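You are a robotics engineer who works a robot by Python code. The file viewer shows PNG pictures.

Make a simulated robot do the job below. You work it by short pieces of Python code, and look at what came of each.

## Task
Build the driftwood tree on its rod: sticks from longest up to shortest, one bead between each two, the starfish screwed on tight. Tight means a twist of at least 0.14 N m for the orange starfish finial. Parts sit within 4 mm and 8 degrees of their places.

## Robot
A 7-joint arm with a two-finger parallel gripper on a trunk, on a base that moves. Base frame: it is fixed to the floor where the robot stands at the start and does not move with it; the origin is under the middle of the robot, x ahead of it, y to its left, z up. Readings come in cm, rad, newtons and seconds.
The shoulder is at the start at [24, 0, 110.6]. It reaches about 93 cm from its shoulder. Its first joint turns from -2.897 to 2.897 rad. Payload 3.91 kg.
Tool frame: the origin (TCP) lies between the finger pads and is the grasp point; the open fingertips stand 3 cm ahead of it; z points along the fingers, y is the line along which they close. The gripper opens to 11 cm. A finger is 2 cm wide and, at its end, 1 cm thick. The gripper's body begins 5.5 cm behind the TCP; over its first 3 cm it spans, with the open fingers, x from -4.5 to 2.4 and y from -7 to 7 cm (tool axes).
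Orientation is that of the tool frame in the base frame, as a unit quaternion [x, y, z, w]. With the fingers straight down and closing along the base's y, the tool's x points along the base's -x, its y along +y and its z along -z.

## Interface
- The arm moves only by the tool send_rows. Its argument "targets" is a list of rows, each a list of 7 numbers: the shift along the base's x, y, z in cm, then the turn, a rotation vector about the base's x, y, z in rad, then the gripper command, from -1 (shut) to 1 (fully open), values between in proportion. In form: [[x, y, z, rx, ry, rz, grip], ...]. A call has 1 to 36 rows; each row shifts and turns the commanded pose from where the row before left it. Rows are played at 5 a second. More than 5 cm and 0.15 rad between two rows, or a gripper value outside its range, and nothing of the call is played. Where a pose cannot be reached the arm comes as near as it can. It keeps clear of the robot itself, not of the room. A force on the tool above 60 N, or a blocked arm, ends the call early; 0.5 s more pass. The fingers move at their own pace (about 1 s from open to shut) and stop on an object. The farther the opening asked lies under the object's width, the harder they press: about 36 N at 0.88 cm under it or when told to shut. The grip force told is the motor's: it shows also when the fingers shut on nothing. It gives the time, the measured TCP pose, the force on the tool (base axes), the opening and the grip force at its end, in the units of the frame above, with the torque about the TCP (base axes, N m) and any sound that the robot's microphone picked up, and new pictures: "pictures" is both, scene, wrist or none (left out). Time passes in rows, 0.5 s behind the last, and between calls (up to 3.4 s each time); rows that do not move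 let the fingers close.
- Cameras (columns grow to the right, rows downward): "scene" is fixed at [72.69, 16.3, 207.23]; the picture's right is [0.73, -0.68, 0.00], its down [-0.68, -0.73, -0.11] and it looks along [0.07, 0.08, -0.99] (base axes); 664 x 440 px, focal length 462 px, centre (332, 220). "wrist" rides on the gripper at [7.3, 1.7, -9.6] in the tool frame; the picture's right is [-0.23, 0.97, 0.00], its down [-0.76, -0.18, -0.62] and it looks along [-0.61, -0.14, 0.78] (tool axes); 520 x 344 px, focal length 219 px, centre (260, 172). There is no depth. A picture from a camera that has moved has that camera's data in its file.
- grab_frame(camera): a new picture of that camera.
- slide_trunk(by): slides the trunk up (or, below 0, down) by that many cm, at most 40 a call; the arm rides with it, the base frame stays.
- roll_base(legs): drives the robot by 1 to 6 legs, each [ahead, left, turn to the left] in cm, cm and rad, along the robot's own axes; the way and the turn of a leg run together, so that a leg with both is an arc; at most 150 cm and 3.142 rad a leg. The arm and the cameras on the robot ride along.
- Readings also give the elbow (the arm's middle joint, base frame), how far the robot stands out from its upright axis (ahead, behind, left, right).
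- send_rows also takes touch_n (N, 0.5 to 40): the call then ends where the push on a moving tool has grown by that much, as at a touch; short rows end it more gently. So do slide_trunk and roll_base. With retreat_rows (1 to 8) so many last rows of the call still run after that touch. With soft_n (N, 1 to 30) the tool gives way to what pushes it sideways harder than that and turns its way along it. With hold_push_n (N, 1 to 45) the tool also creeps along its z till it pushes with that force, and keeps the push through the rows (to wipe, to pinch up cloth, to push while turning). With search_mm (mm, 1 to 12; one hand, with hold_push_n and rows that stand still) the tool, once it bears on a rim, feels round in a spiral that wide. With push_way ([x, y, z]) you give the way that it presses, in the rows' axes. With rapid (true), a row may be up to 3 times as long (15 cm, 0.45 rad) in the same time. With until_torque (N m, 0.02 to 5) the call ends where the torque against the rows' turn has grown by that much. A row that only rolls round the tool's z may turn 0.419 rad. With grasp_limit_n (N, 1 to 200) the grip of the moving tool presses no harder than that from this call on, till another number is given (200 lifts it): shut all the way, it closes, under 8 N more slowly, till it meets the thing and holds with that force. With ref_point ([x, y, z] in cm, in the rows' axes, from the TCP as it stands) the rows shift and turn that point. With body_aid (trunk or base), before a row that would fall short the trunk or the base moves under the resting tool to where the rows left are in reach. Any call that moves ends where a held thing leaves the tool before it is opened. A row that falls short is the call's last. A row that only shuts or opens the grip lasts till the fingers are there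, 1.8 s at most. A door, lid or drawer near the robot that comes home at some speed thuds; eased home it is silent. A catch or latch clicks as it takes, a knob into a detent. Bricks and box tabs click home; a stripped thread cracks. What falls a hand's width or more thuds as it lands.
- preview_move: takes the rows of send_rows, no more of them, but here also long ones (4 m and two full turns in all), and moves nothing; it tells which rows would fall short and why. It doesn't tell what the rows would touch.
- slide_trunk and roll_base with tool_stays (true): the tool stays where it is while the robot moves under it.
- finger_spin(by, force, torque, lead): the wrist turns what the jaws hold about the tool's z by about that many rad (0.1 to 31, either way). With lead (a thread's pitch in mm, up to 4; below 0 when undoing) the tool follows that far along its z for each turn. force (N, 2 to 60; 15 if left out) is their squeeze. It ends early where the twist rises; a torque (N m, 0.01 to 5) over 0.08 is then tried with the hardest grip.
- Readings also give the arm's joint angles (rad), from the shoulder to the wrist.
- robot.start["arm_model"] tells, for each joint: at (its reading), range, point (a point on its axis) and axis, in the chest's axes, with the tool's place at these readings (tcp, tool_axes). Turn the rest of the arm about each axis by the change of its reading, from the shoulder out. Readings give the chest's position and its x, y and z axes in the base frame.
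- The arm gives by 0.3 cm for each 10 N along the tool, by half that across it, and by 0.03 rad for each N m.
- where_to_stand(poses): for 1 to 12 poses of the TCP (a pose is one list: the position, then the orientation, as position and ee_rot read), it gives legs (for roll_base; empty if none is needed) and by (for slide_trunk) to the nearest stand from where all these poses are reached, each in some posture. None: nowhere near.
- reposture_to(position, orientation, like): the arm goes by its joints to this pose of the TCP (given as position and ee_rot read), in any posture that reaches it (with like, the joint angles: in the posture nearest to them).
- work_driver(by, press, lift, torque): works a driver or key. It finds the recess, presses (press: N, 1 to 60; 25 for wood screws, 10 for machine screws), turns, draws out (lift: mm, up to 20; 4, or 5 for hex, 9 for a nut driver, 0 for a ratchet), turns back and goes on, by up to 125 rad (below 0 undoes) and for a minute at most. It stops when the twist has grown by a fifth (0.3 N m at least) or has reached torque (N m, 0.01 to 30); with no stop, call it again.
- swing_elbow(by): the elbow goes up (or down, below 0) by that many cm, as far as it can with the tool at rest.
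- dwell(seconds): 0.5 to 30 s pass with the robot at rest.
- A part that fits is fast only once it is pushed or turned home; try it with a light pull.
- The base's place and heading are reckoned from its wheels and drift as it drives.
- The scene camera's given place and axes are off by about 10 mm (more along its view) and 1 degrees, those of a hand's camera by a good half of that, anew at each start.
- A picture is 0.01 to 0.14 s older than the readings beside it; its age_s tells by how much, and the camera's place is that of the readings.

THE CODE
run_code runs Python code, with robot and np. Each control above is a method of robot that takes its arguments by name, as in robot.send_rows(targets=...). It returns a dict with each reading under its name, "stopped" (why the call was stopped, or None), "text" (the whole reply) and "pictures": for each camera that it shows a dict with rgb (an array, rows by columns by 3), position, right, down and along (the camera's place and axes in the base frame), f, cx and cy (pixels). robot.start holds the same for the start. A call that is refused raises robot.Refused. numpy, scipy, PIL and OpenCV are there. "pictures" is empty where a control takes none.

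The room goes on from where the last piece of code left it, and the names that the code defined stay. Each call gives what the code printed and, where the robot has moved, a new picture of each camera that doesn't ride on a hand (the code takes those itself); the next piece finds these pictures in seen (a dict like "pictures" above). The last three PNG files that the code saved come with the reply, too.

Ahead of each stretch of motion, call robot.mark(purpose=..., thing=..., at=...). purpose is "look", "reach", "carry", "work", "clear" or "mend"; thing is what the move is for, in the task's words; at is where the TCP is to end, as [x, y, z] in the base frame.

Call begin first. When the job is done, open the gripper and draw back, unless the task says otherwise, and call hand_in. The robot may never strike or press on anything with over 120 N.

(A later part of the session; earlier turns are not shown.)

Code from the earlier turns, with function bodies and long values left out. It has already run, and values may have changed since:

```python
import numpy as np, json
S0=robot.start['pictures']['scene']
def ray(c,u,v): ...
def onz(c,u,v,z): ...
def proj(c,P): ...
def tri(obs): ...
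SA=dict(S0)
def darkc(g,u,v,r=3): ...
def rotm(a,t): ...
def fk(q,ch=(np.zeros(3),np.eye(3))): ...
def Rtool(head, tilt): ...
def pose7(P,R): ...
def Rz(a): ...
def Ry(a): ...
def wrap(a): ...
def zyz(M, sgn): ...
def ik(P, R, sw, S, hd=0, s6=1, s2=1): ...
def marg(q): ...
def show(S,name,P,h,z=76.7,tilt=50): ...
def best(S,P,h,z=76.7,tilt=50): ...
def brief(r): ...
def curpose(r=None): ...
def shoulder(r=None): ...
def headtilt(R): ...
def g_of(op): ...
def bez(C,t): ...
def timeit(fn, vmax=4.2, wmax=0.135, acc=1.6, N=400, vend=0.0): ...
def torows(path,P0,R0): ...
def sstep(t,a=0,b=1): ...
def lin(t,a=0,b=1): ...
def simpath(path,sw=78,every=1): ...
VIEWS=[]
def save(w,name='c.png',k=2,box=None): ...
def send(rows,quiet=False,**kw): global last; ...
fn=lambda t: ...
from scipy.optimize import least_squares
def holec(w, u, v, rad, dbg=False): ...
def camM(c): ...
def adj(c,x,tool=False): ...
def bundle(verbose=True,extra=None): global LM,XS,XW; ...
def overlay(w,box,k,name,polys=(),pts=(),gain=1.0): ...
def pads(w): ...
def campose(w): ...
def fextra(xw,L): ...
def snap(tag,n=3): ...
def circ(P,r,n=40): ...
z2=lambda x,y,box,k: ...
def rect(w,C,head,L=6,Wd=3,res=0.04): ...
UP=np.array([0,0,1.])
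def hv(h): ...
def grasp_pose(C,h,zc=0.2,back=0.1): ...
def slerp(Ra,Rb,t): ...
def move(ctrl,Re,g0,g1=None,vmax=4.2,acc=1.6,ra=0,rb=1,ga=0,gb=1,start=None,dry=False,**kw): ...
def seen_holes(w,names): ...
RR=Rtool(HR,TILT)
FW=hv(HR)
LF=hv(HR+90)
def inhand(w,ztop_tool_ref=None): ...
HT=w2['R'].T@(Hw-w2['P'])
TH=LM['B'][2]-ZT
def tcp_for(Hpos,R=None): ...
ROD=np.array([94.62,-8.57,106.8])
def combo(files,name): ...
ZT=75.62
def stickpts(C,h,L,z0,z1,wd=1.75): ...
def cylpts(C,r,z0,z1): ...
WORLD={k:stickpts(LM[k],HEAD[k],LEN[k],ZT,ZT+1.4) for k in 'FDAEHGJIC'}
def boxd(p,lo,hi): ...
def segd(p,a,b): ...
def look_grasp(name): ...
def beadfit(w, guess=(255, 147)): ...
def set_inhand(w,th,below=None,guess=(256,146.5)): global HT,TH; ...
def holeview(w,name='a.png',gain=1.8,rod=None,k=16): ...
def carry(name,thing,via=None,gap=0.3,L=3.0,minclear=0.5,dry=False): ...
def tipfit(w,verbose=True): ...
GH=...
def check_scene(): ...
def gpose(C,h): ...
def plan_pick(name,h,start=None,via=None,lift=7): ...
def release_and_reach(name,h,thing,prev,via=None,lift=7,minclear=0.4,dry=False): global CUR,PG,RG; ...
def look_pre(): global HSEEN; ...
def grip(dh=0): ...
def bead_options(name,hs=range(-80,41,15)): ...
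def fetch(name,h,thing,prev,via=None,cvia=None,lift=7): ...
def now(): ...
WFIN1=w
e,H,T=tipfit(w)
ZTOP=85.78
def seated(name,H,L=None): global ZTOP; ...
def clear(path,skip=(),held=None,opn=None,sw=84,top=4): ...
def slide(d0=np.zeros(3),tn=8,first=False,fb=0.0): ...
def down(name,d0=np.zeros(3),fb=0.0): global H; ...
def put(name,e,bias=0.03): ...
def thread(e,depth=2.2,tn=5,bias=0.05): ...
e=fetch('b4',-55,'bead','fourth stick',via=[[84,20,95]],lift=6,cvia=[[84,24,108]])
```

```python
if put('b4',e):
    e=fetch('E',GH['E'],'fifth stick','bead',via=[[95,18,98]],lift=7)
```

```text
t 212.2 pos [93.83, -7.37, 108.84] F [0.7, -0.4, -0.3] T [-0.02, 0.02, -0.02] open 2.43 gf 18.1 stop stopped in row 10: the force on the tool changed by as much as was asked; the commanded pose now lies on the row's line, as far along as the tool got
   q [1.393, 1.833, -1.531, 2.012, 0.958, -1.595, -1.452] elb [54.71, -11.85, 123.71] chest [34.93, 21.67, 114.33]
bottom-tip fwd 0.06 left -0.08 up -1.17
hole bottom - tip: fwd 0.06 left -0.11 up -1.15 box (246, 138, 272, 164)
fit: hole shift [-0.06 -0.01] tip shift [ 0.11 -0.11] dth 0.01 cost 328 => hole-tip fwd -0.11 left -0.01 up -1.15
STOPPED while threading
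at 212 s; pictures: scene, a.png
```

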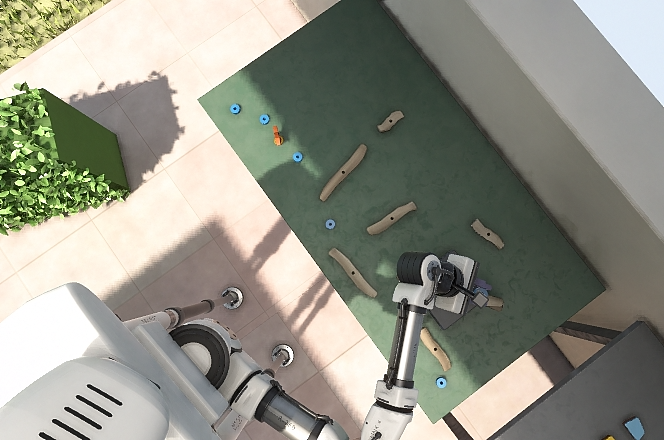

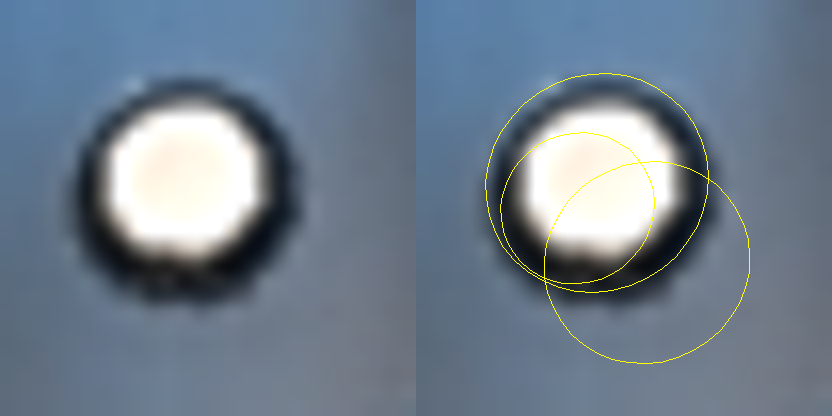

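```python
w=VIEWS[-1];wh=VIEWS[-2]
for i,x in enumerate((wh,w)):
    Hw=x['P']+x['R']@HT
    overlay(x,(226,120,292,186),7,'t%d.png'%i,[circ(Hw,1.36),circ(Hw-UP*TH,1.36)],gain=1.5)
combo(['t0.png','t1.png'],'a.png')
```

```text
at 212 s; pictures: a.png
```

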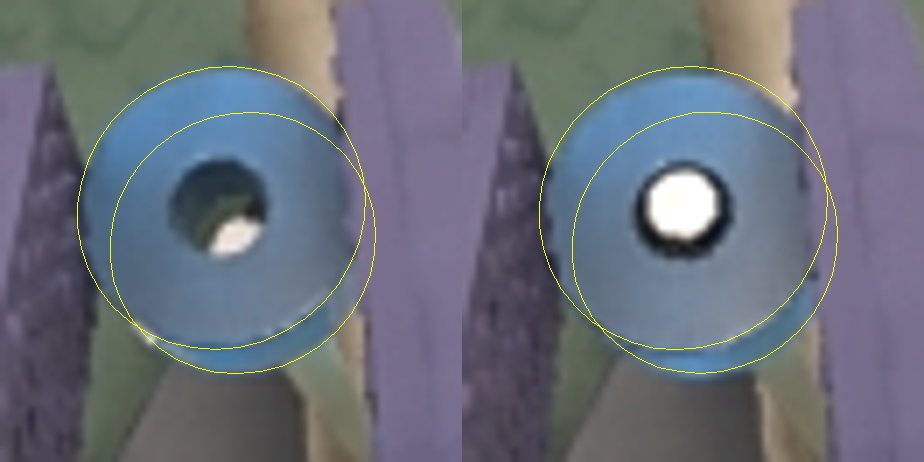

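```python
HT=HT+RR.T@(-FW*0.06)
ee=-FW*0.08+UP*(-1.15)
r,w,Hb=thread(ee,depth=2.4,tn=7,bias=0)
if r['stopped'] is None and down('b4',fb=0.04):
    e=fetch('E',GH['E'],'fifth stick','bead',via=[[95,18,98]],lift=7)
```

```text
t 214.1 pos [93.79, -7.33, 107.41] F [2.6, -1.5, 1.4] T [-0.02, -0.08, 0.04] open 2.43 gf 17.4 stop None
   q [1.393, 1.815, -1.555, 2.021, 0.93, -1.588, -1.435] elb [54.76, -11.95, 123.15] chest [34.95, 21.67, 114.33]
bottom-tip fwd -0.02 left -0.10 up -2.60
t 222.3 pos [93.96, -7.42, 91.86] F [0.2, 0.1, 1.8] T [0.03, 0.0, -0.01] open 2.43 gf 17.8 stop stopped in row 17: the force on the tool changed by as much as was asked; the commanded pose now lies on the row's line, as far along as the tool got
   q [1.339, 1.618, -1.85, 2.002, 0.628, -1.508, -1.267] elb [56.66, -12.5, 114.95] chest [35.05, 21.7, 114.23]
hole [94.61 -8.62 89.92] bottom above expected seat 0.06
stack top 89.97
scene check (hidden or moved): []
clear: tb4/finger 0.8@0, tA/finger 1.0@0, rod/finger 1.7@1, tb3/finger 2.3@0, rod/cam 2.8@0 | rows 20
opened 4.66 None []
t 227.2 pos [94.06, 35.74, 81.14] F [-0.1, -0.7, -0.6] T [0.0, -0.04, -0.03] open 4.66 gf 0.0 stop None
   q [0.719, 1.436, -2.08, 2.133, 0.244, -1.236, -1.4] elb [73.5, 0.78, 107.7] chest [34.98, 21.64, 114.58]
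hole px [261.81 155.6 ] dia 0.92 contrast 62 | vs LM [0.13 0.12] | pose err [ 0.06  0.08 -0.04] [ 6.2 49.5]
t 230.1 pos [94.23, 35.68, 79.01] F [0.3, -0.1, -0.1] T [0.02, 0.0, -0.02] open 2.87 gf 17.8 stop None
   q [0.709, 1.395, -2.119, 2.089, 0.182, -1.222, -1.375] elb [73.71, 1.28, 106.27] chest [34.97, 21.64, 114.58]
corner z 76.09
in hand px [256.78 148.96] r 7.06 HT [-0.36 -0.01  2.19] below 0.37
clear: rod/held 1.9@20, rod/finger 2.4@20, b5/body 4.4@0, b2/body 5.8@0 | rows 21
t 235.6 pos [93.8, -7.31, 110.12] F [0.0, 0.7, -0.7] T [0.0, 0.02, 0.03] open 2.87 gf 17.3 stop None
   q [1.396, 1.855, -1.506, 2.005, 0.986, -1.599, -1.466] elb [54.28, -11.5, 124.68] chest [35.03, 21.77, 114.22]
hole bottom - tip: fwd -0.12 left -0.02 up 0.18 box (246, 138, 272, 164)
fit: hole shift [0.01 0.01] tip shift [ 0.02 -0.01] dth -0.03 cost 196 => hole-tip fwd -0.13 left -0.00 up 0.18
at 236 s; pictures: scene, b.png, a.png
```

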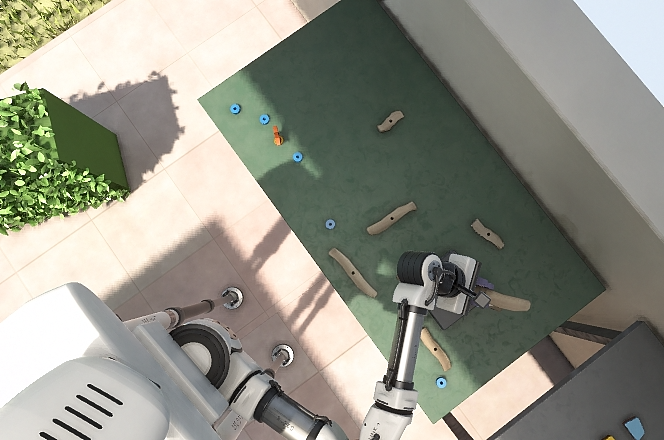

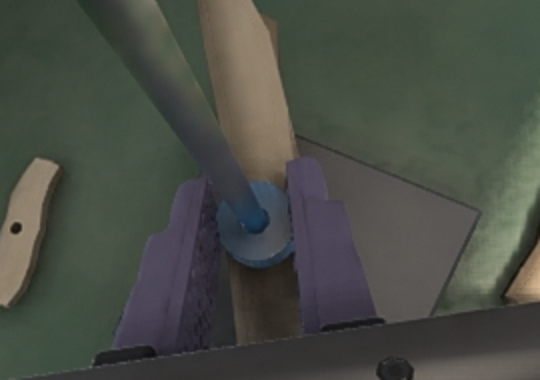

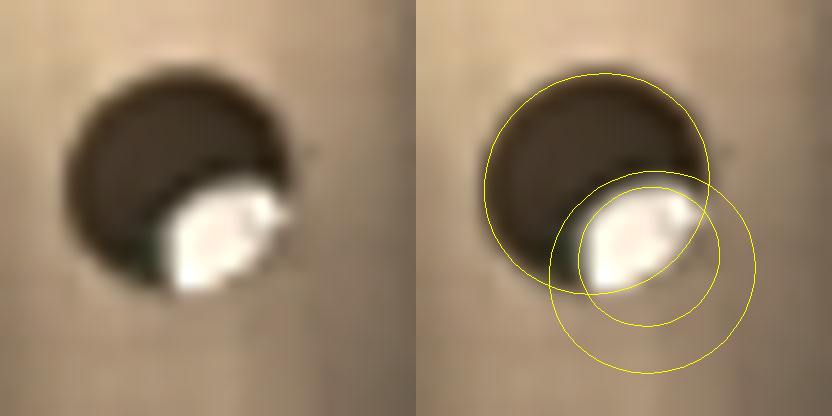

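```python
if put('E',e):
    e=fetch('b5',-55,'bead','fifth stick',via=[[86,17,96]],lift=6,cvia=[[86,21,109]])
```

```text
t 238.2 pos [93.83, -7.56, 108.81] F [-0.3, -0.7, -1.3] T [-0.01, 0.01, 0.01] open 2.86 gf 17.0 stop stopped in row 10: the force on the tool changed by as much as was asked; the commanded pose now lies on the row's line, as far along as the tool got
   q [1.396, 1.836, -1.529, 2.009, 0.96, -1.59, -1.456] elb [54.44, -11.75, 124.12] chest [35.02, 21.77, 114.22]
bottom-tip fwd 0.15 left -0.13 up -1.17
hole bottom - tip: fwd 0.12 left -0.09 up -1.15 box (246, 138, 272, 164)
fit: hole shift [0.02 0.01] tip shift [ 0.05 -0.04] dth -0.03 cost 263 => hole-tip fwd 0.08 left -0.04 up -1.15
STOPPED while threading
at 238 s; pictures: scene, a.png
```

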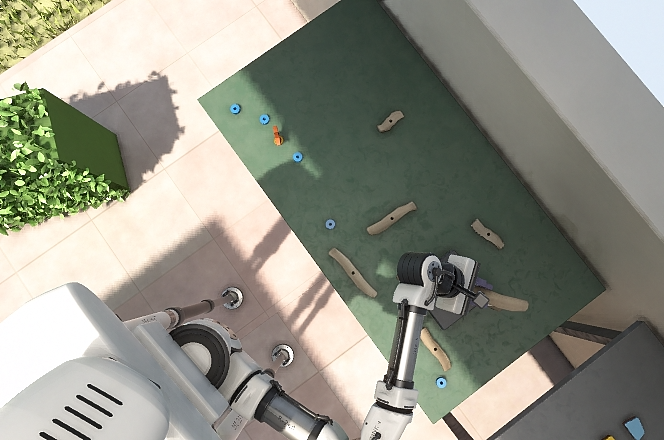

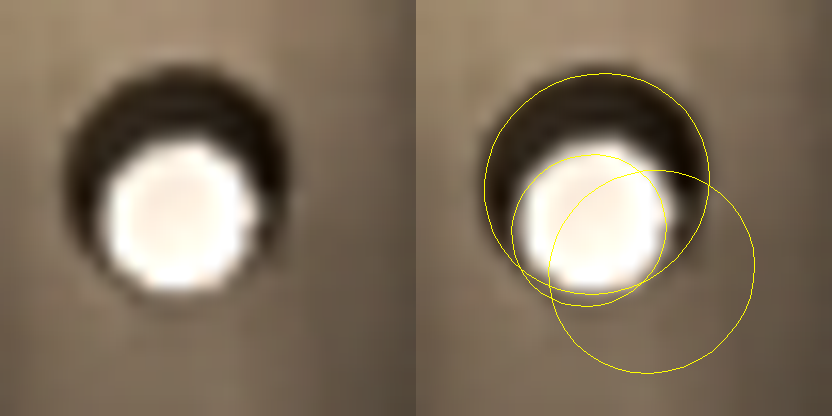

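```python
def put(name,e,bias=None):
    bias=(0.06 if name[0]=='b' else 0.0) if bias is None else bias
    r,w,Hb=thread(e,bias=bias)
    if r['stopped'] is not None:
        e2,_,_=tipfit(w)
        if -1.7<e2[2]<-0.8 and np.linalg.norm(e2[:2])<0.2:
            r,w,Hb=thread(e2,depth=2.4,tn=7,bias=0)
        if r['stopped'] is not None:
            holeview(w,gain=1.4);print('STOPPED while threading');return False
    F=np.array(r['contact_force'])*[1,1,0]
    d0=F/np.linalg.norm(F)*0.06 if np.linalg.norm(F)>2 else np.zeros(3)
    return down(name,d0,fb=float(np.clip(0.04-0.3*(Hb@FW),-0.03,0.08)))
r,w,Hb=thread(FW*0.09-LF*0.04-UP*1.15,depth=2.4,tn=7,bias=0)
if r['stopped'] is None and down('E',fb=0.03):
    e=fetch('b5',-55,'bead','fifth stick',via=[[86,17,96]],lift=6,cvia=[[86,21,109]])
```

```text
t 239.9 pos [93.93, -7.48, 107.55] F [0.3, 0.1, 0.0] T [0.0, 0.01, -0.02] open 2.86 gf 17.3 stop None
   q [1.391, 1.819, -1.553, 2.018, 0.934, -1.587, -1.438] elb [54.92, -11.83, 123.1] chest [35.04, 21.77, 114.22]
bottom-tip fwd 0.09 left -0.06 up -2.41
t 247.5 pos [93.85, -7.31, 93.25] F [-0.4, -0.1, 3.1] T [-0.06, -0.04, -0.01] open 2.86 gf 16.9 stop stopped in row 15: the force on the tool changed by as much as was asked; the commanded pose now lies on the row's line, as far along as the tool got
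   q [1.342, 1.632, -1.827, 2.007, 0.651, -1.515, -1.281] elb [56.88, -12.35, 115.51] chest [34.83, 21.67, 114.43]
hole [94.63 -8.59 91.48] bottom above expected seat 0.13
stack top 91.4
scene check (hidden or moved): []
clear: tE/finger 0.6@1, tb4/finger 1.2@0, rod/finger 1.9@1, tE/body 2.1@0, tA/finger 2.2@0 | rows 18
opened 4.56 None []
t 252.0 pos [81.71, 28.39, 81.1] F [0.2, 0.2, -0.7] T [0.0, 0.0, 0.02] open 4.56 gf 0.1 stop None
   q [0.3, 1.696, -2.265, 2.18, 1.063, -1.791, -0.19] elb [80.16, 13.88, 116.56] chest [34.91, 21.69, 114.26]
hole px [262.56 155.73] dia 0.91 contrast 62 | vs LM [ 0.02 -0.17] | pose err [-0.01 -0.06 -0.11] [-55.3  49.9]
t 254.7 pos [81.79, 28.43, 78.88] F [-0.2, 0.0, 0.3] T [0.0, 0.0, 0.02] open 2.42 gf 17.4 stop None
   q [0.286, 1.653, -2.306, 2.147, 1.019, -1.775, -0.183] elb [80.37, 14.1, 114.86] chest [34.91, 21.69, 114.26]
corner z 75.98
in hand px [256.83 148.61] r 6.97 HT [-0.35 -0.01  2.21] below 0.26
clear: rod/held 1.9@19, rod/finger 2.3@19, H/finger 3.5@0, G/finger 8.3@0 | rows 20
t 259.9 pos [93.86, -7.17, 110.14] F [0.2, -0.7, 0.3] T [0.02, -0.03, 0.0] open 2.42 gf 17.8 stop None
   q [1.396, 1.864, -1.513, 2.004, 0.995, -1.588, -1.463] elb [54.55, -11.55, 124.63] chest [34.84, 21.7, 114.25]
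hole bottom - tip: fwd -0.13 left 0.09 up 0.30 box (246, 138, 272, 164)
fit: hole shift [-0.01  0.01] tip shift [0.01 0.01] dth -0.01 cost 201 => hole-tip fwd -0.15 left 0.08 up 0.30
at 260 s; pictures: scene, b.png, a.png
```

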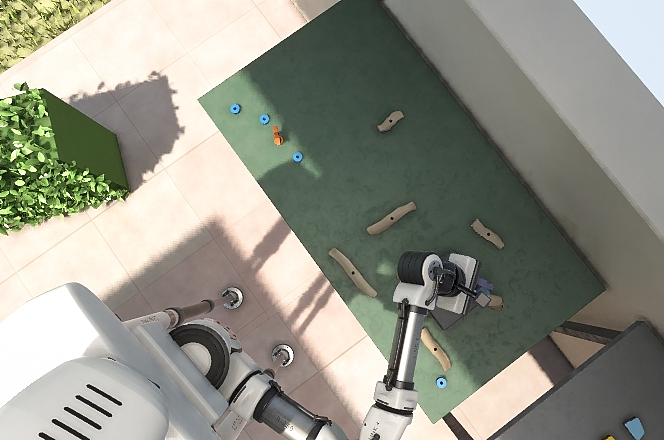

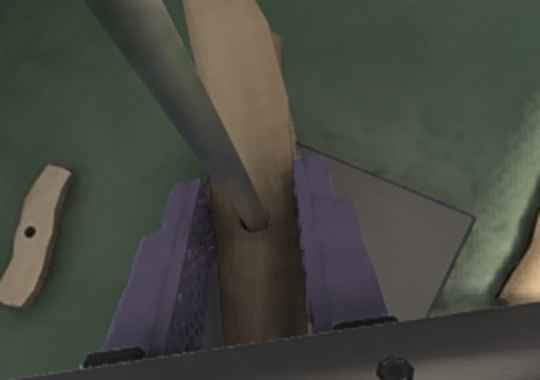

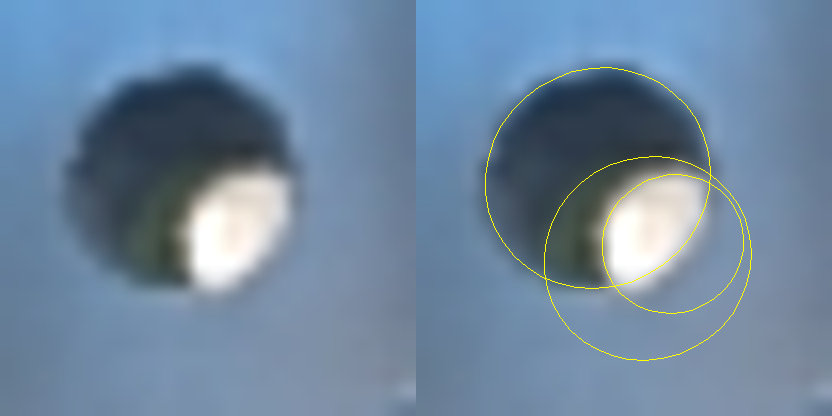

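```python
if put('b5',e*[0.85,0.85,1],bias=0.02):
    e=fetch('H',GH['H'],'sixth stick','bead',via=[[81,10,98]],lift=6,cvia=[[80,12,110]])
```

```text
t 262.6 pos [93.97, -7.49, 107.44] F [0.2, 0.6, 0.3] T [0.0, -0.01, 0.03] open 2.42 gf 17.6 stop None
   q [1.391, 1.838, -1.573, 2.018, 0.946, -1.564, -1.426] elb [54.69, -11.67, 123.73] chest [34.97, 21.58, 114.41]
bottom-tip fwd 0.16 left -0.02 up -2.40
t 269.4 pos [93.8, -7.41, 94.68] F [-0.1, 1.5, 2.2] T [0.03, 0.03, 0.01] open 2.42 gf 17.5 stop stopped in row 14: the force on the tool changed by as much as was asked; the commanded pose now lies on the row's line, as far along as the tool got
   q [1.347, 1.669, -1.813, 2.016, 0.693, -1.504, -1.286] elb [56.23, -12.29, 117.36] chest [34.99, 21.72, 114.7]
hole [94.55 -8.68 92.88] bottom above expected seat 0.22
stack top 92.81
scene check (hidden or moved): []
clear: tb5/finger 0.8@0, tE/finger 0.9@0, rod/finger 1.8@1, tb4/finger 2.3@0, rod/cam 2.8@0 | rows 16
opened 4.63 None []
t 273.5 pos [78.01, 14.26, 81.09] F [-0.2, 1.2, -0.4] T [0.01, 0.0, 0.0] open 4.63 gf 0.0 stop None
   q [0.646, 1.703, -2.288, 2.145, 1.293, -1.775, 0.04] elb [75.5, 2.07, 117.19] chest [34.93, 21.79, 114.88]
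hole px [261.93 154.65] dia 0.92 contrast 71 | vs LM [ 0.05 -0.18] | pose err [ 0.04  0.01 -0.02] [-93.2  50. ]
t 276.3 pos [78.21, 14.04, 78.75] F [-0.2, 0.4, 0.7] T [-0.04, 0.0, -0.02] open 2.89 gf 17.8 stop None
   q [0.634, 1.658, -2.323, 2.101, 1.253, -1.758, 0.04] elb [75.59, 2.71, 115.71] chest [34.92, 21.8, 114.88]
corner z 75.88
in hand px [256.44 148.  ] r 7.06 HT [-0.2   0.    2.05] below 0.16
clear: rod/held 1.9@17, rod/finger 2.3@17, G/body 4.3@0, G/finger 7.4@0 | rows 18
t 281.4 pos [94.04, -7.26, 110.04] F [-0.7, 0.3, -0.2] T [-0.01, -0.01, -0.02] open 2.89 gf 17.3 stop None
   q [1.391, 1.887, -1.539, 2.004, 0.998, -1.569, -1.447] elb [54.6, -11.23, 126.04] chest [34.98, 21.58, 114.6]
hole bottom - tip: fwd -0.07 left 0.04 up 0.28 box (245, 137, 271, 163)
fit: hole shift [-0.02  0.01] tip shift [-0.02 -0.07] dth -0.00 cost 182 => hole-tip fwd -0.07 left 0.12 up 0.28
at 281 s; pictures: scene, b.png, a.png
```

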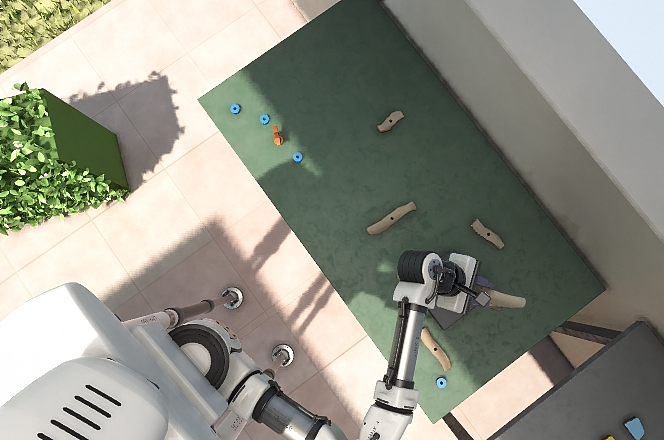

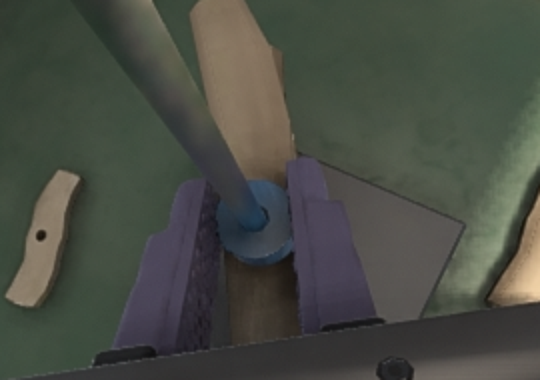

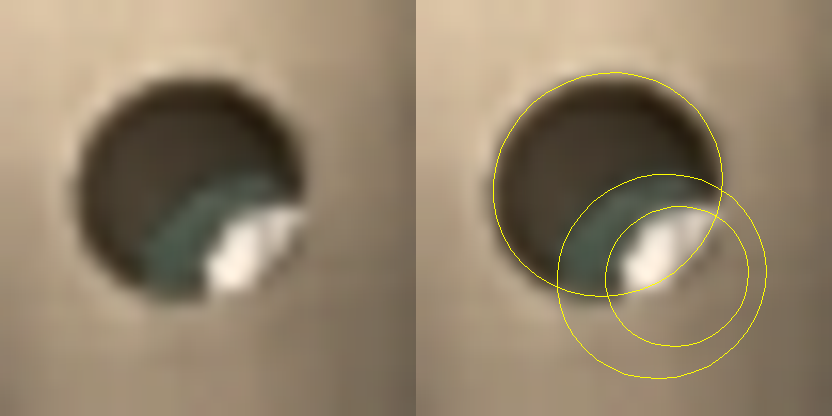

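```python
if put('H',e*[0.85,0.85,1]):
    e=fetch('b0',-20,'bead','sixth stick',via=[[90,35,101],[85,70,99]],lift=8)
```

```text
t 283.8 pos [94.02, -7.49, 108.6] F [0.5, -0.6, 0.0] T [0.0, -0.02, -0.01] open 2.89 gf 17.3 stop stopped in row 10: the force on the tool changed by as much as was asked; the commanded pose now lies on the row's line, as far along as the tool got
   q [1.391, 1.876, -1.571, 2.011, 0.977, -1.553, -1.426] elb [54.89, -11.27, 125.19] chest [34.88, 21.67, 114.59]
bottom-tip fwd 0.12 left -0.07 up -1.08
fit: hole shift [0.01 0.01] tip shift [ 0.01 -0.12] dth -0.01 cost 295 => hole-tip fwd 0.03 left -0.02 up -0.99
t 285.9 pos [93.92, -7.3, 106.95] F [-0.1, 0.3, 0.4] T [0.02, 0.0, 0.01] open 2.89 gf 17.4 stop None
   q [1.384, 1.855, -1.602, 2.021, 0.942, -1.55, -1.403] elb [54.94, -11.44, 124.54] chest [34.89, 21.66, 114.59]
bottom-tip fwd 0.03 left 0.01 up -2.78
t 292.5 pos [93.88, -7.3, 95.79] F [-0.3, -0.5, 2.1] T [-0.07, -0.06, 0.0] open 2.89 gf 17.5 stop stopped in row 16: the force on the tool changed by as much as was asked; the commanded pose now lies on the row's line, as far along as the tool got
   q [1.339, 1.702, -1.817, 2.019, 0.716, -1.503, -1.274] elb [56.65, -12.24, 118.51] chest [34.85, 21.75, 114.82]
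hole [94.63 -8.66 94.28] bottom above expected seat 0.08
stack top 94.22
scene check (hidden or moved): []
clear: tH/finger 0.4@1, tb5/finger 1.0@0, rod/finger 1.7@1, tH/body 1.8@0, tE/finger 2.0@0 | rows 29
Traceback (most recent call last):
  File "code57", line 3, in <module>
    e=fetch('b0',-20,'bead','sixth stick',via=[[90,35,101],[85,70,99]],lift=8)
  File "code38", line 3, in fetch
    w=release_and_reach(name,h,thing,prev,via=via,lift=lift)
  File "code34", line 31, in release_and_reach
    if m<minclear: raise RuntimeError('too near')
                   ^^^^^^^^^^^^^^^^^^^^^^^^^^^^^^
RuntimeError: too near
at 293 s; pictures: scene, b.png
```

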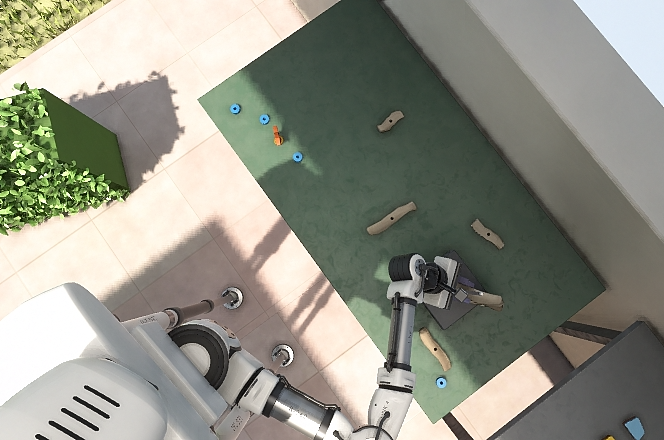

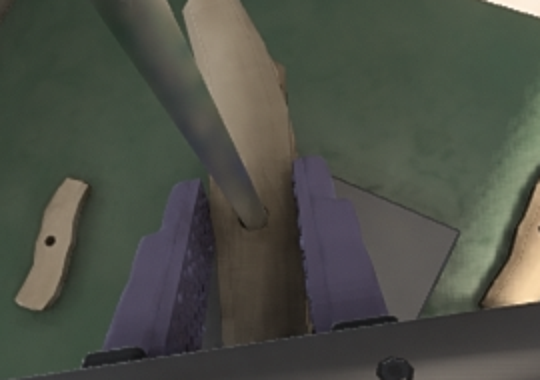

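```python
def exitpt(d=16):
    P0,Rc=now();return P0-Rc[:,2]*d
e=fetch('b0',-20,'bead','sixth stick',via=[exitpt(),[90,40,100],[85,70,98]],lift=8)
```

```text
scene check (hidden or moved): []
clear: tH/finger 0.6@0, tb5/finger 1.0@0, tH/body 1.8@0, rod/finger 1.9@0, tE/finger 2.0@0 | rows 30
opened 4.57 None []
t 299.6 pos [83.43, 71.91, 81.06] F [-0.3, 0.4, 0.6] T [0.01, 0.0, -0.01] open 4.57 gf 0.0 stop None
   q [-0.623, 1.503, -2.075, 1.175, 1.009, -1.625, -0.845] elb [72.03, 45.08, 110.76] chest [34.92, 21.65, 115.09]
hole px [262.46 155.18] dia 0.91 contrast 65 | vs LM [ 0.25 -0.07] | pose err [ 0.11 -0.01 -0.03] [-20.   49.7]
t 302.6 pos [83.52, 71.97, 78.87] F [1.0, -0.4, 0.3] T [0.02, 0.05, 0.0] open 2.49 gf 21.3 stop None
   q [-0.641, 1.459, -2.084, 1.124, 0.984, -1.599, -0.846] elb [71.61, 45.41, 109.28] chest [34.92, 21.65, 115.09]
corner z 76.12
in hand px [256.91 149.22] r 6.96 HT [-0.46 -0.03  2.31] below 0.4
clear: rod/held 1.8@28, rod/finger 2.5@28, b1/finger 5.3@0, fin/held 9.5@4 | rows 29
t 309.7 pos [93.97, -7.28, 110.15] F [-0.3, 0.7, -0.5] T [0.04, 0.0, 0.0] open 2.51 gf 21.8 stop None
   q [1.389, 1.84, -1.518, 2.004, 0.969, -1.599, -1.461] elb [54.72, -11.88, 124.78] chest [34.92, 21.65, 115.11]
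hole bottom - tip: fwd 0.08 left 0.20 up 0.20 box (246, 138, 272, 164)
fit: hole shift [-0.  0.] tip shift [ 0.11 -0.01] dth -0.07 cost 191 => hole-tip fwd -0.03 left 0.22 up 0.20
at 310 s; pictures: scene, a.png
```

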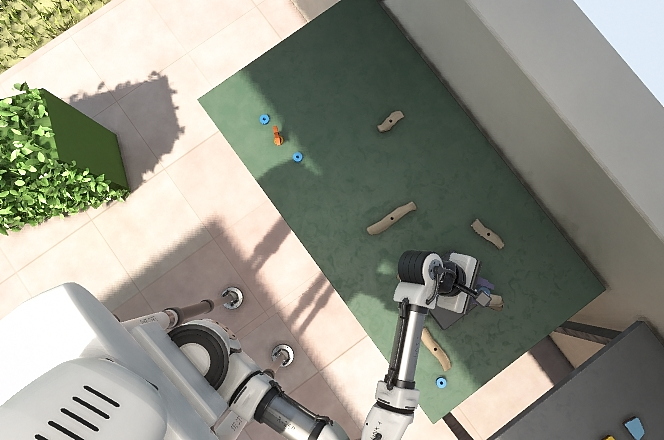

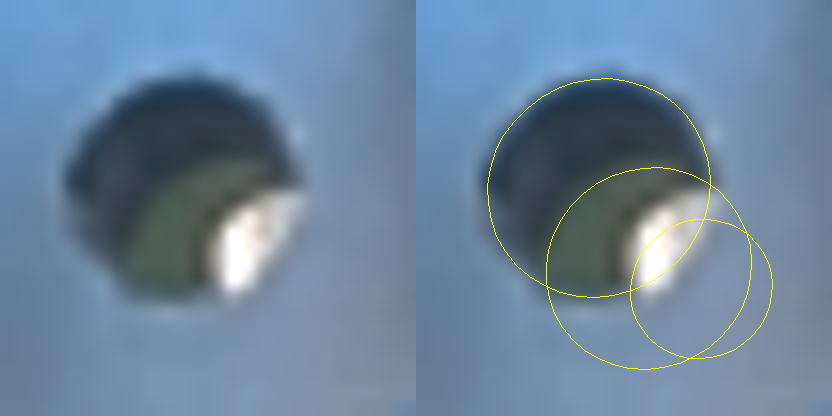

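```python
if put('b0',e*[0.85,0.85,1],bias=0.02):
    e=fetch('G',GH['G'],'seventh stick','bead',via=[[92,10,100]],lift=7)
```

```text
t 312.5 pos [93.94, -7.38, 107.38] F [1.4, 0.2, -0.5] T [-0.02, -0.03, -0.02] open 2.51 gf 20.9 stop None
   q [1.389, 1.803, -1.567, 2.023, 0.915, -1.587, -1.431] elb [55.03, -11.93, 123.48] chest [34.92, 21.65, 115.11]
bottom-tip fwd 0.06 left 0.04 up -2.64
t 319.0 pos [93.92, -7.4, 97.38] F [0.1, -0.1, 3.2] T [-0.04, -0.05, -0.01] open 2.42 gf 19.1 stop stopped in row 16: the force on the tool changed by as much as was asked; the commanded pose now lies on the row's line, as far along as the tool got
   q [1.358, 1.693, -1.758, 2.028, 0.731, -1.532, -1.314] elb [56.03, -12.45, 118.33] chest [34.95, 21.67, 114.61]
hole [94.66 -8.68 95.47] bottom above expected seat -0.01
stack top 95.57
scene check (hidden or moved): []
clear: tb0/finger 0.9@0, tH/finger 0.9@0, rod/finger 1.8@1, tb5/finger 2.2@0, tH/body 3.4@0 | rows 17
opened 4.65 None []
t 323.3 pos [95.33, 16.84, 81.12] F [0.1, -0.5, -0.4] T [0.0, -0.03, -0.01] open 4.65 gf 0.0 stop None
   q [1.14, 1.473, -2.117, 2.155, 0.202, -1.094, -1.461] elb [62.64, -9.41, 109.28] chest [34.97, 21.66, 114.64]
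hole px [261.44 155.65] dia 0.92 contrast 71 | vs LM [0.2  0.05] | pose err [0.06 0.04 0.05] [-7.3 49.9]
t 325.8 pos [95.33, 16.83, 78.73] F [-0.4, 0.2, 0.7] T [-0.02, -0.01, -0.03] open 2.93 gf 17.5 stop None
   q [1.136, 1.428, -2.155, 2.11, 0.141, -1.063, -1.445] elb [62.52, -8.96, 107.65] chest [34.98, 21.66, 114.64]
corner z 75.92
in hand px [256.31 148.38] r 7.18 HT [-0.24 -0.01  2.07] below 0.2
clear: rod/held 1.9@17, rod/finger 2.3@17, tB/body 5.2@0, tF/body 5.5@0 | rows 18
t 330.7 pos [93.81, -7.5, 110.11] F [0.5, -0.3, 0.2] T [-0.02, 0.02, 0.0] open 2.93 gf 17.7 stop None
   q [1.396, 1.854, -1.513, 2.004, 0.983, -1.593, -1.461] elb [54.44, -11.53, 124.84] chest [34.92, 21.66, 114.5]
hole bottom - tip: fwd 0.04 left -0.01 up 0.45 box (245, 137, 271, 163)
fit: hole shift [0.02 0.01] tip shift [0.06 0.06] dth 0.05 cost 239 => hole-tip fwd -0.01 left -0.06 up 0.45
at 331 s; pictures: scene, b.png, a.png
```

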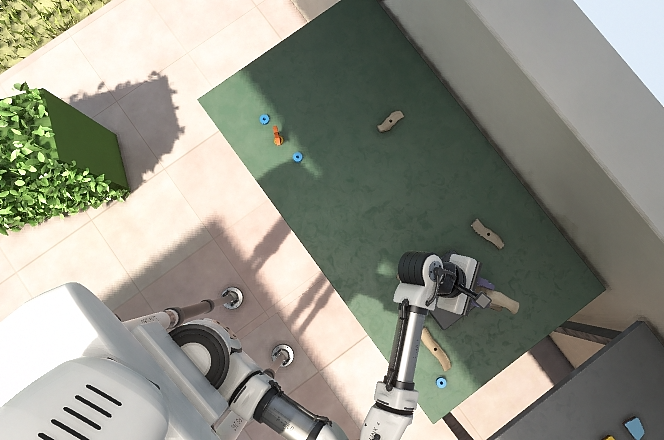

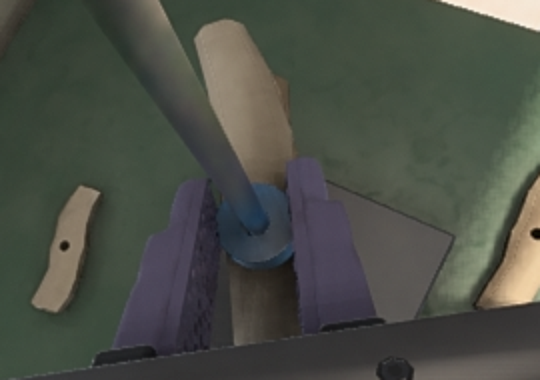

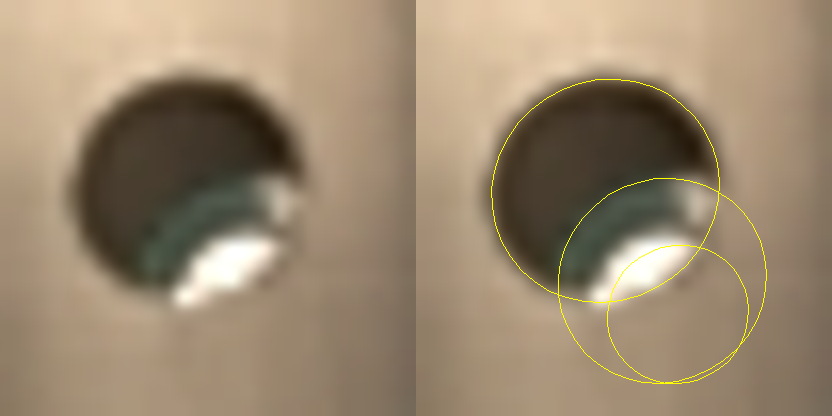

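```python
ok=put('G',e*[0.85,0.85,1])
wb0=[v for v in VIEWS if v['tag']=='preb0'][0]
save(WFIN1,'t0.png',5,(70,145,200,245));overlay(SA,(262,118,294,152),15,'t1.png');combo(['t0.png','t1.png'],'a.png')
save(wb0,'c.png',2)
```

```text
t 333.2 pos [93.86, -7.21, 108.81] F [-0.7, -0.6, -0.2] T [-0.02, 0.02, 0.02] open 2.93 gf 17.4 stop stopped in row 10: the force on the tool changed by as much as was asked; the commanded pose now lies on the row's line, as far along as the tool got
   q [1.389, 1.843, -1.546, 2.012, 0.96, -1.583, -1.435] elb [54.8, -11.96, 124.47] chest [35.0, 21.7, 114.5]
bottom-tip fwd -0.10 left 0.08 up -1.06
fit: hole shift [0.03 0.01] tip shift [0.04 0.05] dth 0.09 cost 338 => hole-tip fwd -0.07 left 0.08 up -1.10
t 335.1 pos [93.94, -7.39, 107.29] F [-0.3, -0.5, -0.7] T [0.0, -0.01, 0.0] open 2.93 gf 17.2 stop None
   q [1.389, 1.824, -1.573, 2.018, 0.93, -1.574, -1.421] elb [54.87, -11.71, 123.42] chest [35.01, 21.7, 114.51]
bottom-tip fwd 0.04 left 0.01 up -2.54
t 340.7 pos [93.83, -7.5, 98.67] F [0.1, -0.3, 2.0] T [-0.04, -0.02, 0.0] open 2.92 gf 17.8 stop stopped in row 14: the force on the tool changed by as much as was asked; the commanded pose now lies on the row's line, as far along as the tool got
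   q [1.361, 1.707, -1.733, 2.028, 0.756, -1.539, -1.326] elb [55.9, -12.2, 118.91] chest [34.99, 21.7, 114.5]
hole [94.61 -8.69 97.03] bottom above expected seat 0.08
stack top 96.98
at 341 s; pictures: scene, b.png, a.png, c.png
```

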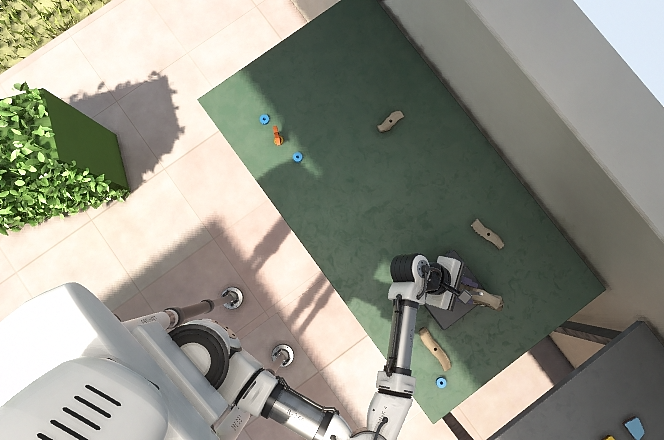

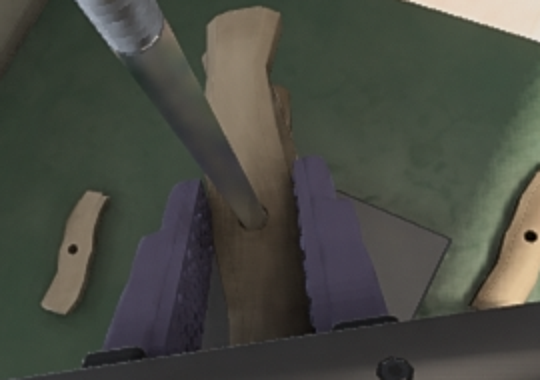

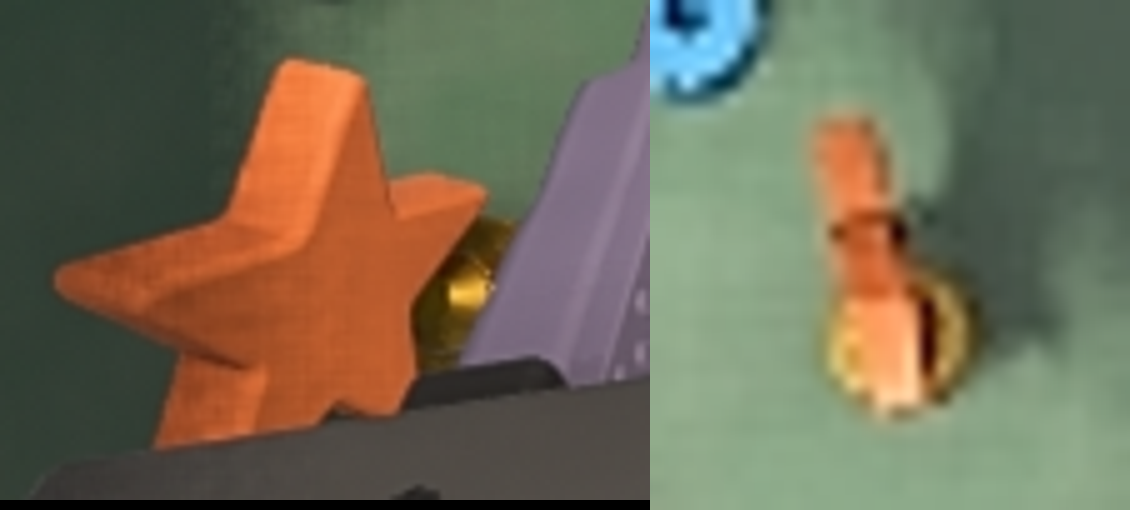

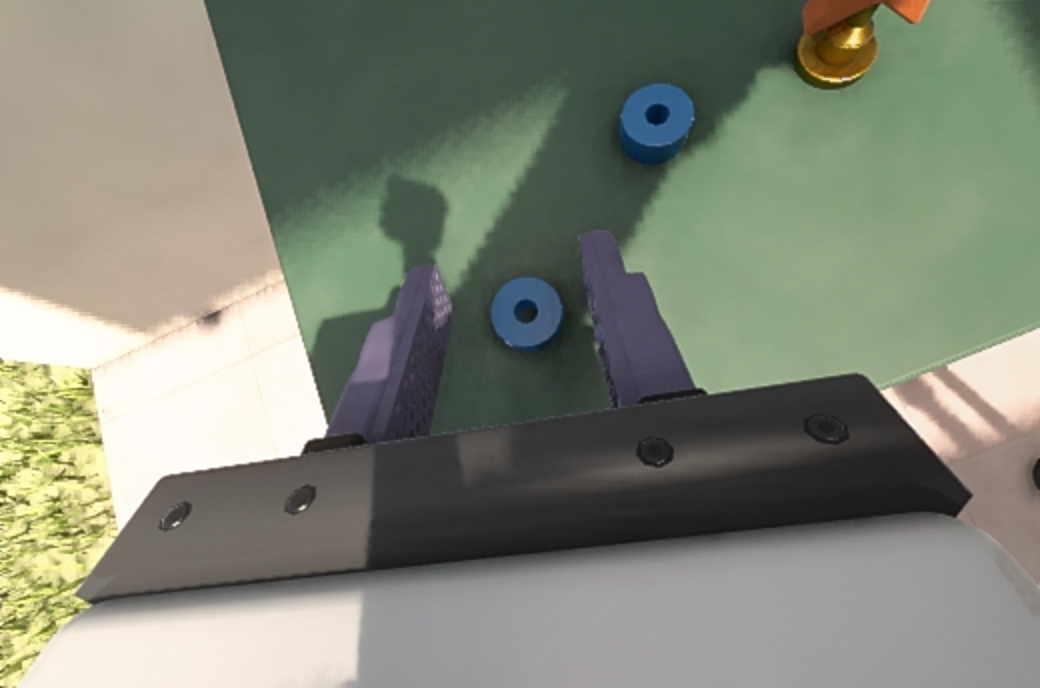

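```python
cF=adj(WFIN1,XW);cb=adj(wb0,XW);cs=adj(S0,XS)
print('foot',tri([(cb,418.3,27.5),(cs,*z2(475,618,(255,110),20))]))
def starv(x,i,side):
    a=np.radians(36*i);r=x[3] if i%2==0 else x[4];u=hv(x[6]);n=hv(x[6]+90)
    return np.array([x[0],x[1],x[2]])+UP*r*np.cos(a)-u*r*np.sin(a)+n*side*x[5]/2
ob=[(0,1,(146,305)),(1,1,(303,243)),(2,1,(357,76)),(3,1,(393,220)),(4,1,(488,190)),(5,1,(412,305)),(6,1,(402,414)),(7,1,(335,400)),(9,1,(262,372)),(0,-1,(50,282)),(2,-1,(285,56)),(1,-1,(228,215))]
def rs(x):
    o=[proj(cF,starv(x,i,s))-z2(*uv,(70,145),5) for i,s,uv in ob]
    return np.r_[np.concatenate(o),(x[0]-88.1)/0.05,(x[1]-55.25)/0.05]
s=least_squares(rs,[88,55.3,81,3.2,1.5,1.2,55]);XST=s.x;print(XST,np.abs(s.fun).max())
pl=[[starv(XST,i,sd) for i in range(11)] for sd in (1,-1)]
overlay(WFIN1,(70,145,200,245),4,'t0.png',pl);overlay(SA,(262,118,294,152),12,'t1.png',pl+[circ([88.05,55.3,76.1],1.4)]);overlay(wb0,(385,0,475,55),7,'t2.png',pl+[circ([88.1,55.25,76.2],1.4),circ([88.1,55.25,75.65],1.4)]);combo(['t0.png','t1.png','t2.png'],'a.png')
```

```text
foot (array([88.12, 55.79, 75.98]), [array([0.6, 0.5]), array([ 0.1, -0.2])])
[88.21 55.56 80.26  2.88  1.27  1.13 58.23] 6.130981326342209
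at 341 s; pictures: a.png
```

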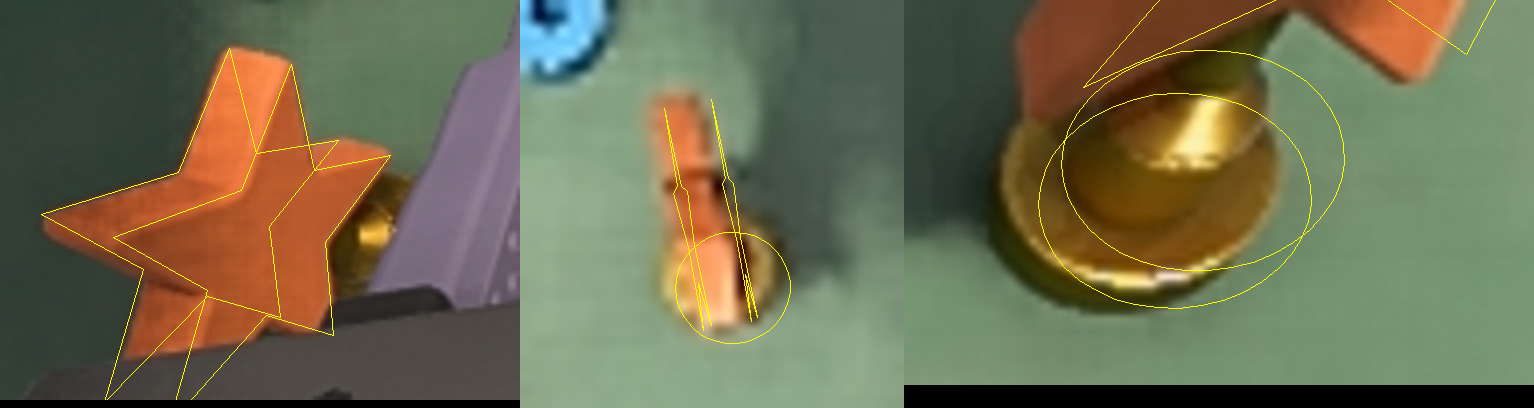

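```python
FIN=np.array([88.12,55.78])
WORLD['fin']=np.vstack([cylpts(FIN,1.4,ZT,ZT+1),cylpts(FIN,0.9,ZT,83.4),stickpts(FIN,58,6.0,80.8,81.4,0.65),stickpts(FIN,58,4.0,77.9,79.5,0.65)])
for n in ['b1','b2']: bead_options(n,range(-50,71,15))
```

```text
b1 -50:fin/finger 2.1 m0.22 | -35:fin/finger 1.3 m0.30 | -20:fin/finger 1.1 m0.38 | -5:fin/finger 1.0 m0.46 | 10:fin/finger 0.3 m0.44 | 25:fin/finger 0.0 m0.42 | 40:fin/finger 0.0 m0.41 | 55:fin/finger 0.0 m0.41 | 70:fin/finger 0.0 m0.43
b2 -50:fin/finger 0.0 m0.19 | -35:fin/finger 0.0 m0.25 | -20:fin/finger 0.0 m0.33 | -5:fin/finger 0.3 m0.37 | 10:fin/finger 0.7 m0.34 | 25:fin/finger 1.2 m0.32 | 40:fin/finger 1.4 m0.33 | 55:fin/finger 1.6 m0.35 | 70:fin/finger 2.3 m0.38
at 341 s; pictures: none, as the robot has not moved
```

```python
e=fetch('b1',-50,'bead','seventh stick',via=[exitpt(),[90,40,102],[88,66,100]],lift=10)
save(VIEWS[-3],'c.png',2,(130,0,520,260))
```

```text
scene check (hidden or moved): []
clear: tG/finger 0.5@0, tb0/finger 1.0@0, rod/finger 1.8@0, tH/finger 2.0@0, tG/body 2.1@0 | rows 28
opened 4.57 None []
t 347.4 pos [88.34, 64.42, 81.12] F [0.6, 0.2, 0.3] T [-0.02, 0.02, -0.01] open 4.57 gf 0.1 stop None
   q [-0.606, 1.508, -2.143, 0.946, 1.307, -1.749, -0.674] elb [72.47, 44.48, 110.41] chest [34.97, 21.61, 114.64]
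hole px [264.68 155.59] dia 0.91 contrast 76 | vs LM [ 0.07 -0.2 ] | pose err [ 0.16  0.01 -0.01] [-50.2  49.9]
t 350.3 pos [88.16, 64.16, 78.81] F [-0.3, -0.3, 0.2] T [0.0, 0.0, -0.05] open 2.58 gf 17.2 stop None
   q [-0.607, 1.47, -2.149, 0.937, 1.279, -1.723, -0.656] elb [72.57, 44.65, 109.13] chest [34.97, 21.61, 114.64]
corner z 76.02
in hand px [257.71 149.02] r 6.34 HT [-0.4   0.04  2.22] below 0.3
clear: fin/finger 1.7@2, rod/held 1.8@27, fin/held 2.3@3, rod/finger 2.4@27 | rows 28
t 357.1 pos [94.01, -7.22, 110.06] F [-0.3, 0.5, 0.2] T [-0.02, 0.02, 0.04] open 2.58 gf 17.2 stop None
   q [1.389, 1.88, -1.538, 2.002, 0.995, -1.573, -1.447] elb [54.99, -11.28, 125.62] chest [34.98, 21.61, 114.69]
hole bottom - tip: fwd 0.03 left 0.01 up 0.24 box (247, 138, 273, 164)
fit: hole shift [0.04 0.07] tip shift [0.35 0.42] dth -0.03 cost 248 => hole-tip fwd -0.28 left -0.34 up 0.24
at 357 s; pictures: scene, a.png, c.png
```

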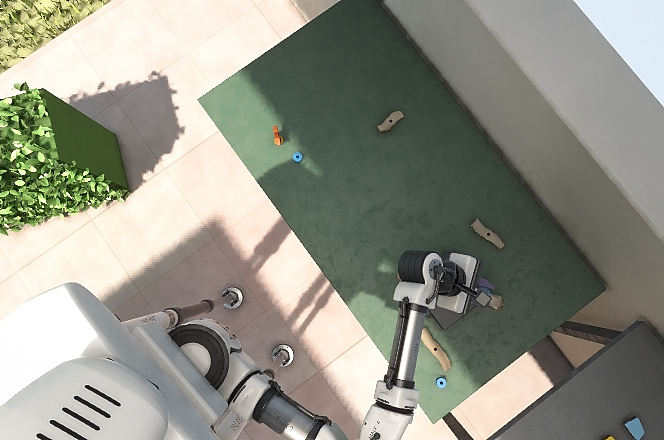

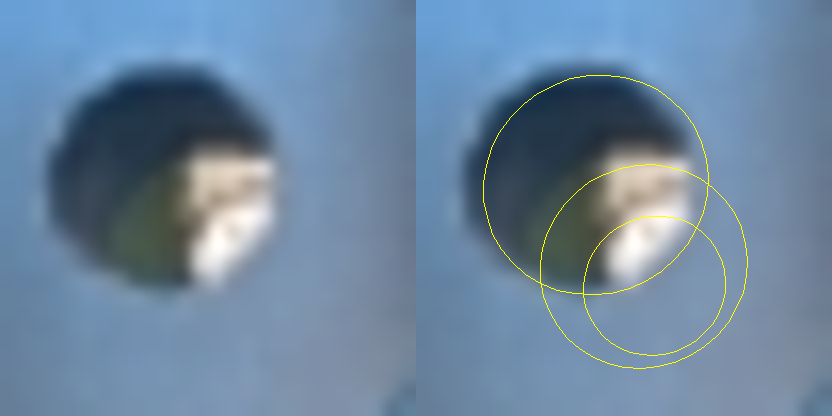

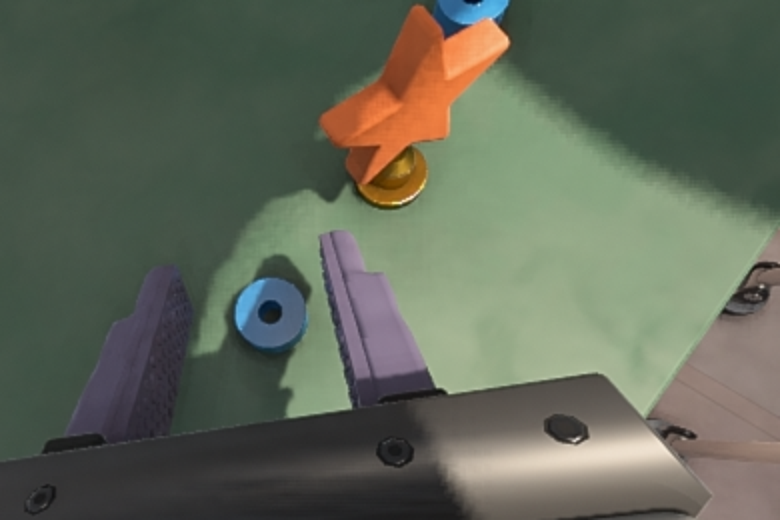

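```python
w=VIEWS[-1];WFIN2=VIEWS[-3]
HT=HT+RR.T@(FW*0.04+LF*0.07)
holeview(w,gain=1.15,k=24,rod=ROD+FW*0.045-LF*0.105)
print(w['rgb'][146:158,256:266,2])
```

```text
hole bottom - tip: fwd 0.02 left 0.18 up 0.24 box (246, 138, 272, 164)
[[ 40  38  33  35  36  37  40  61  97 105]
 [ 39  34  36  58  60  61  53  66  91 102]
 [ 36  37  54  96 102 107 109 118  92  99]
 [ 41  36  47  94  97  99  85  92  93  98]
 [ 39  35  54  88  75  87  99 109  90  97]
 [ 38  36  50  62 101 122 135 127  95  97]
 [ 39  36  37  70 130 116 124 107  93  98]
 [ 41  37  45 106 138 128 109  92  95  98]
 [ 44  41  48 113 127 106  91  93  98  98]
 [ 53  51  50  90 109  92  93  97  99  99]
 [ 87  82  90  93  96  95  96  98  98  98]
 [ 98  98  99  96  96  98  98  98  99  97]]
at 357 s; pictures: a.png
```

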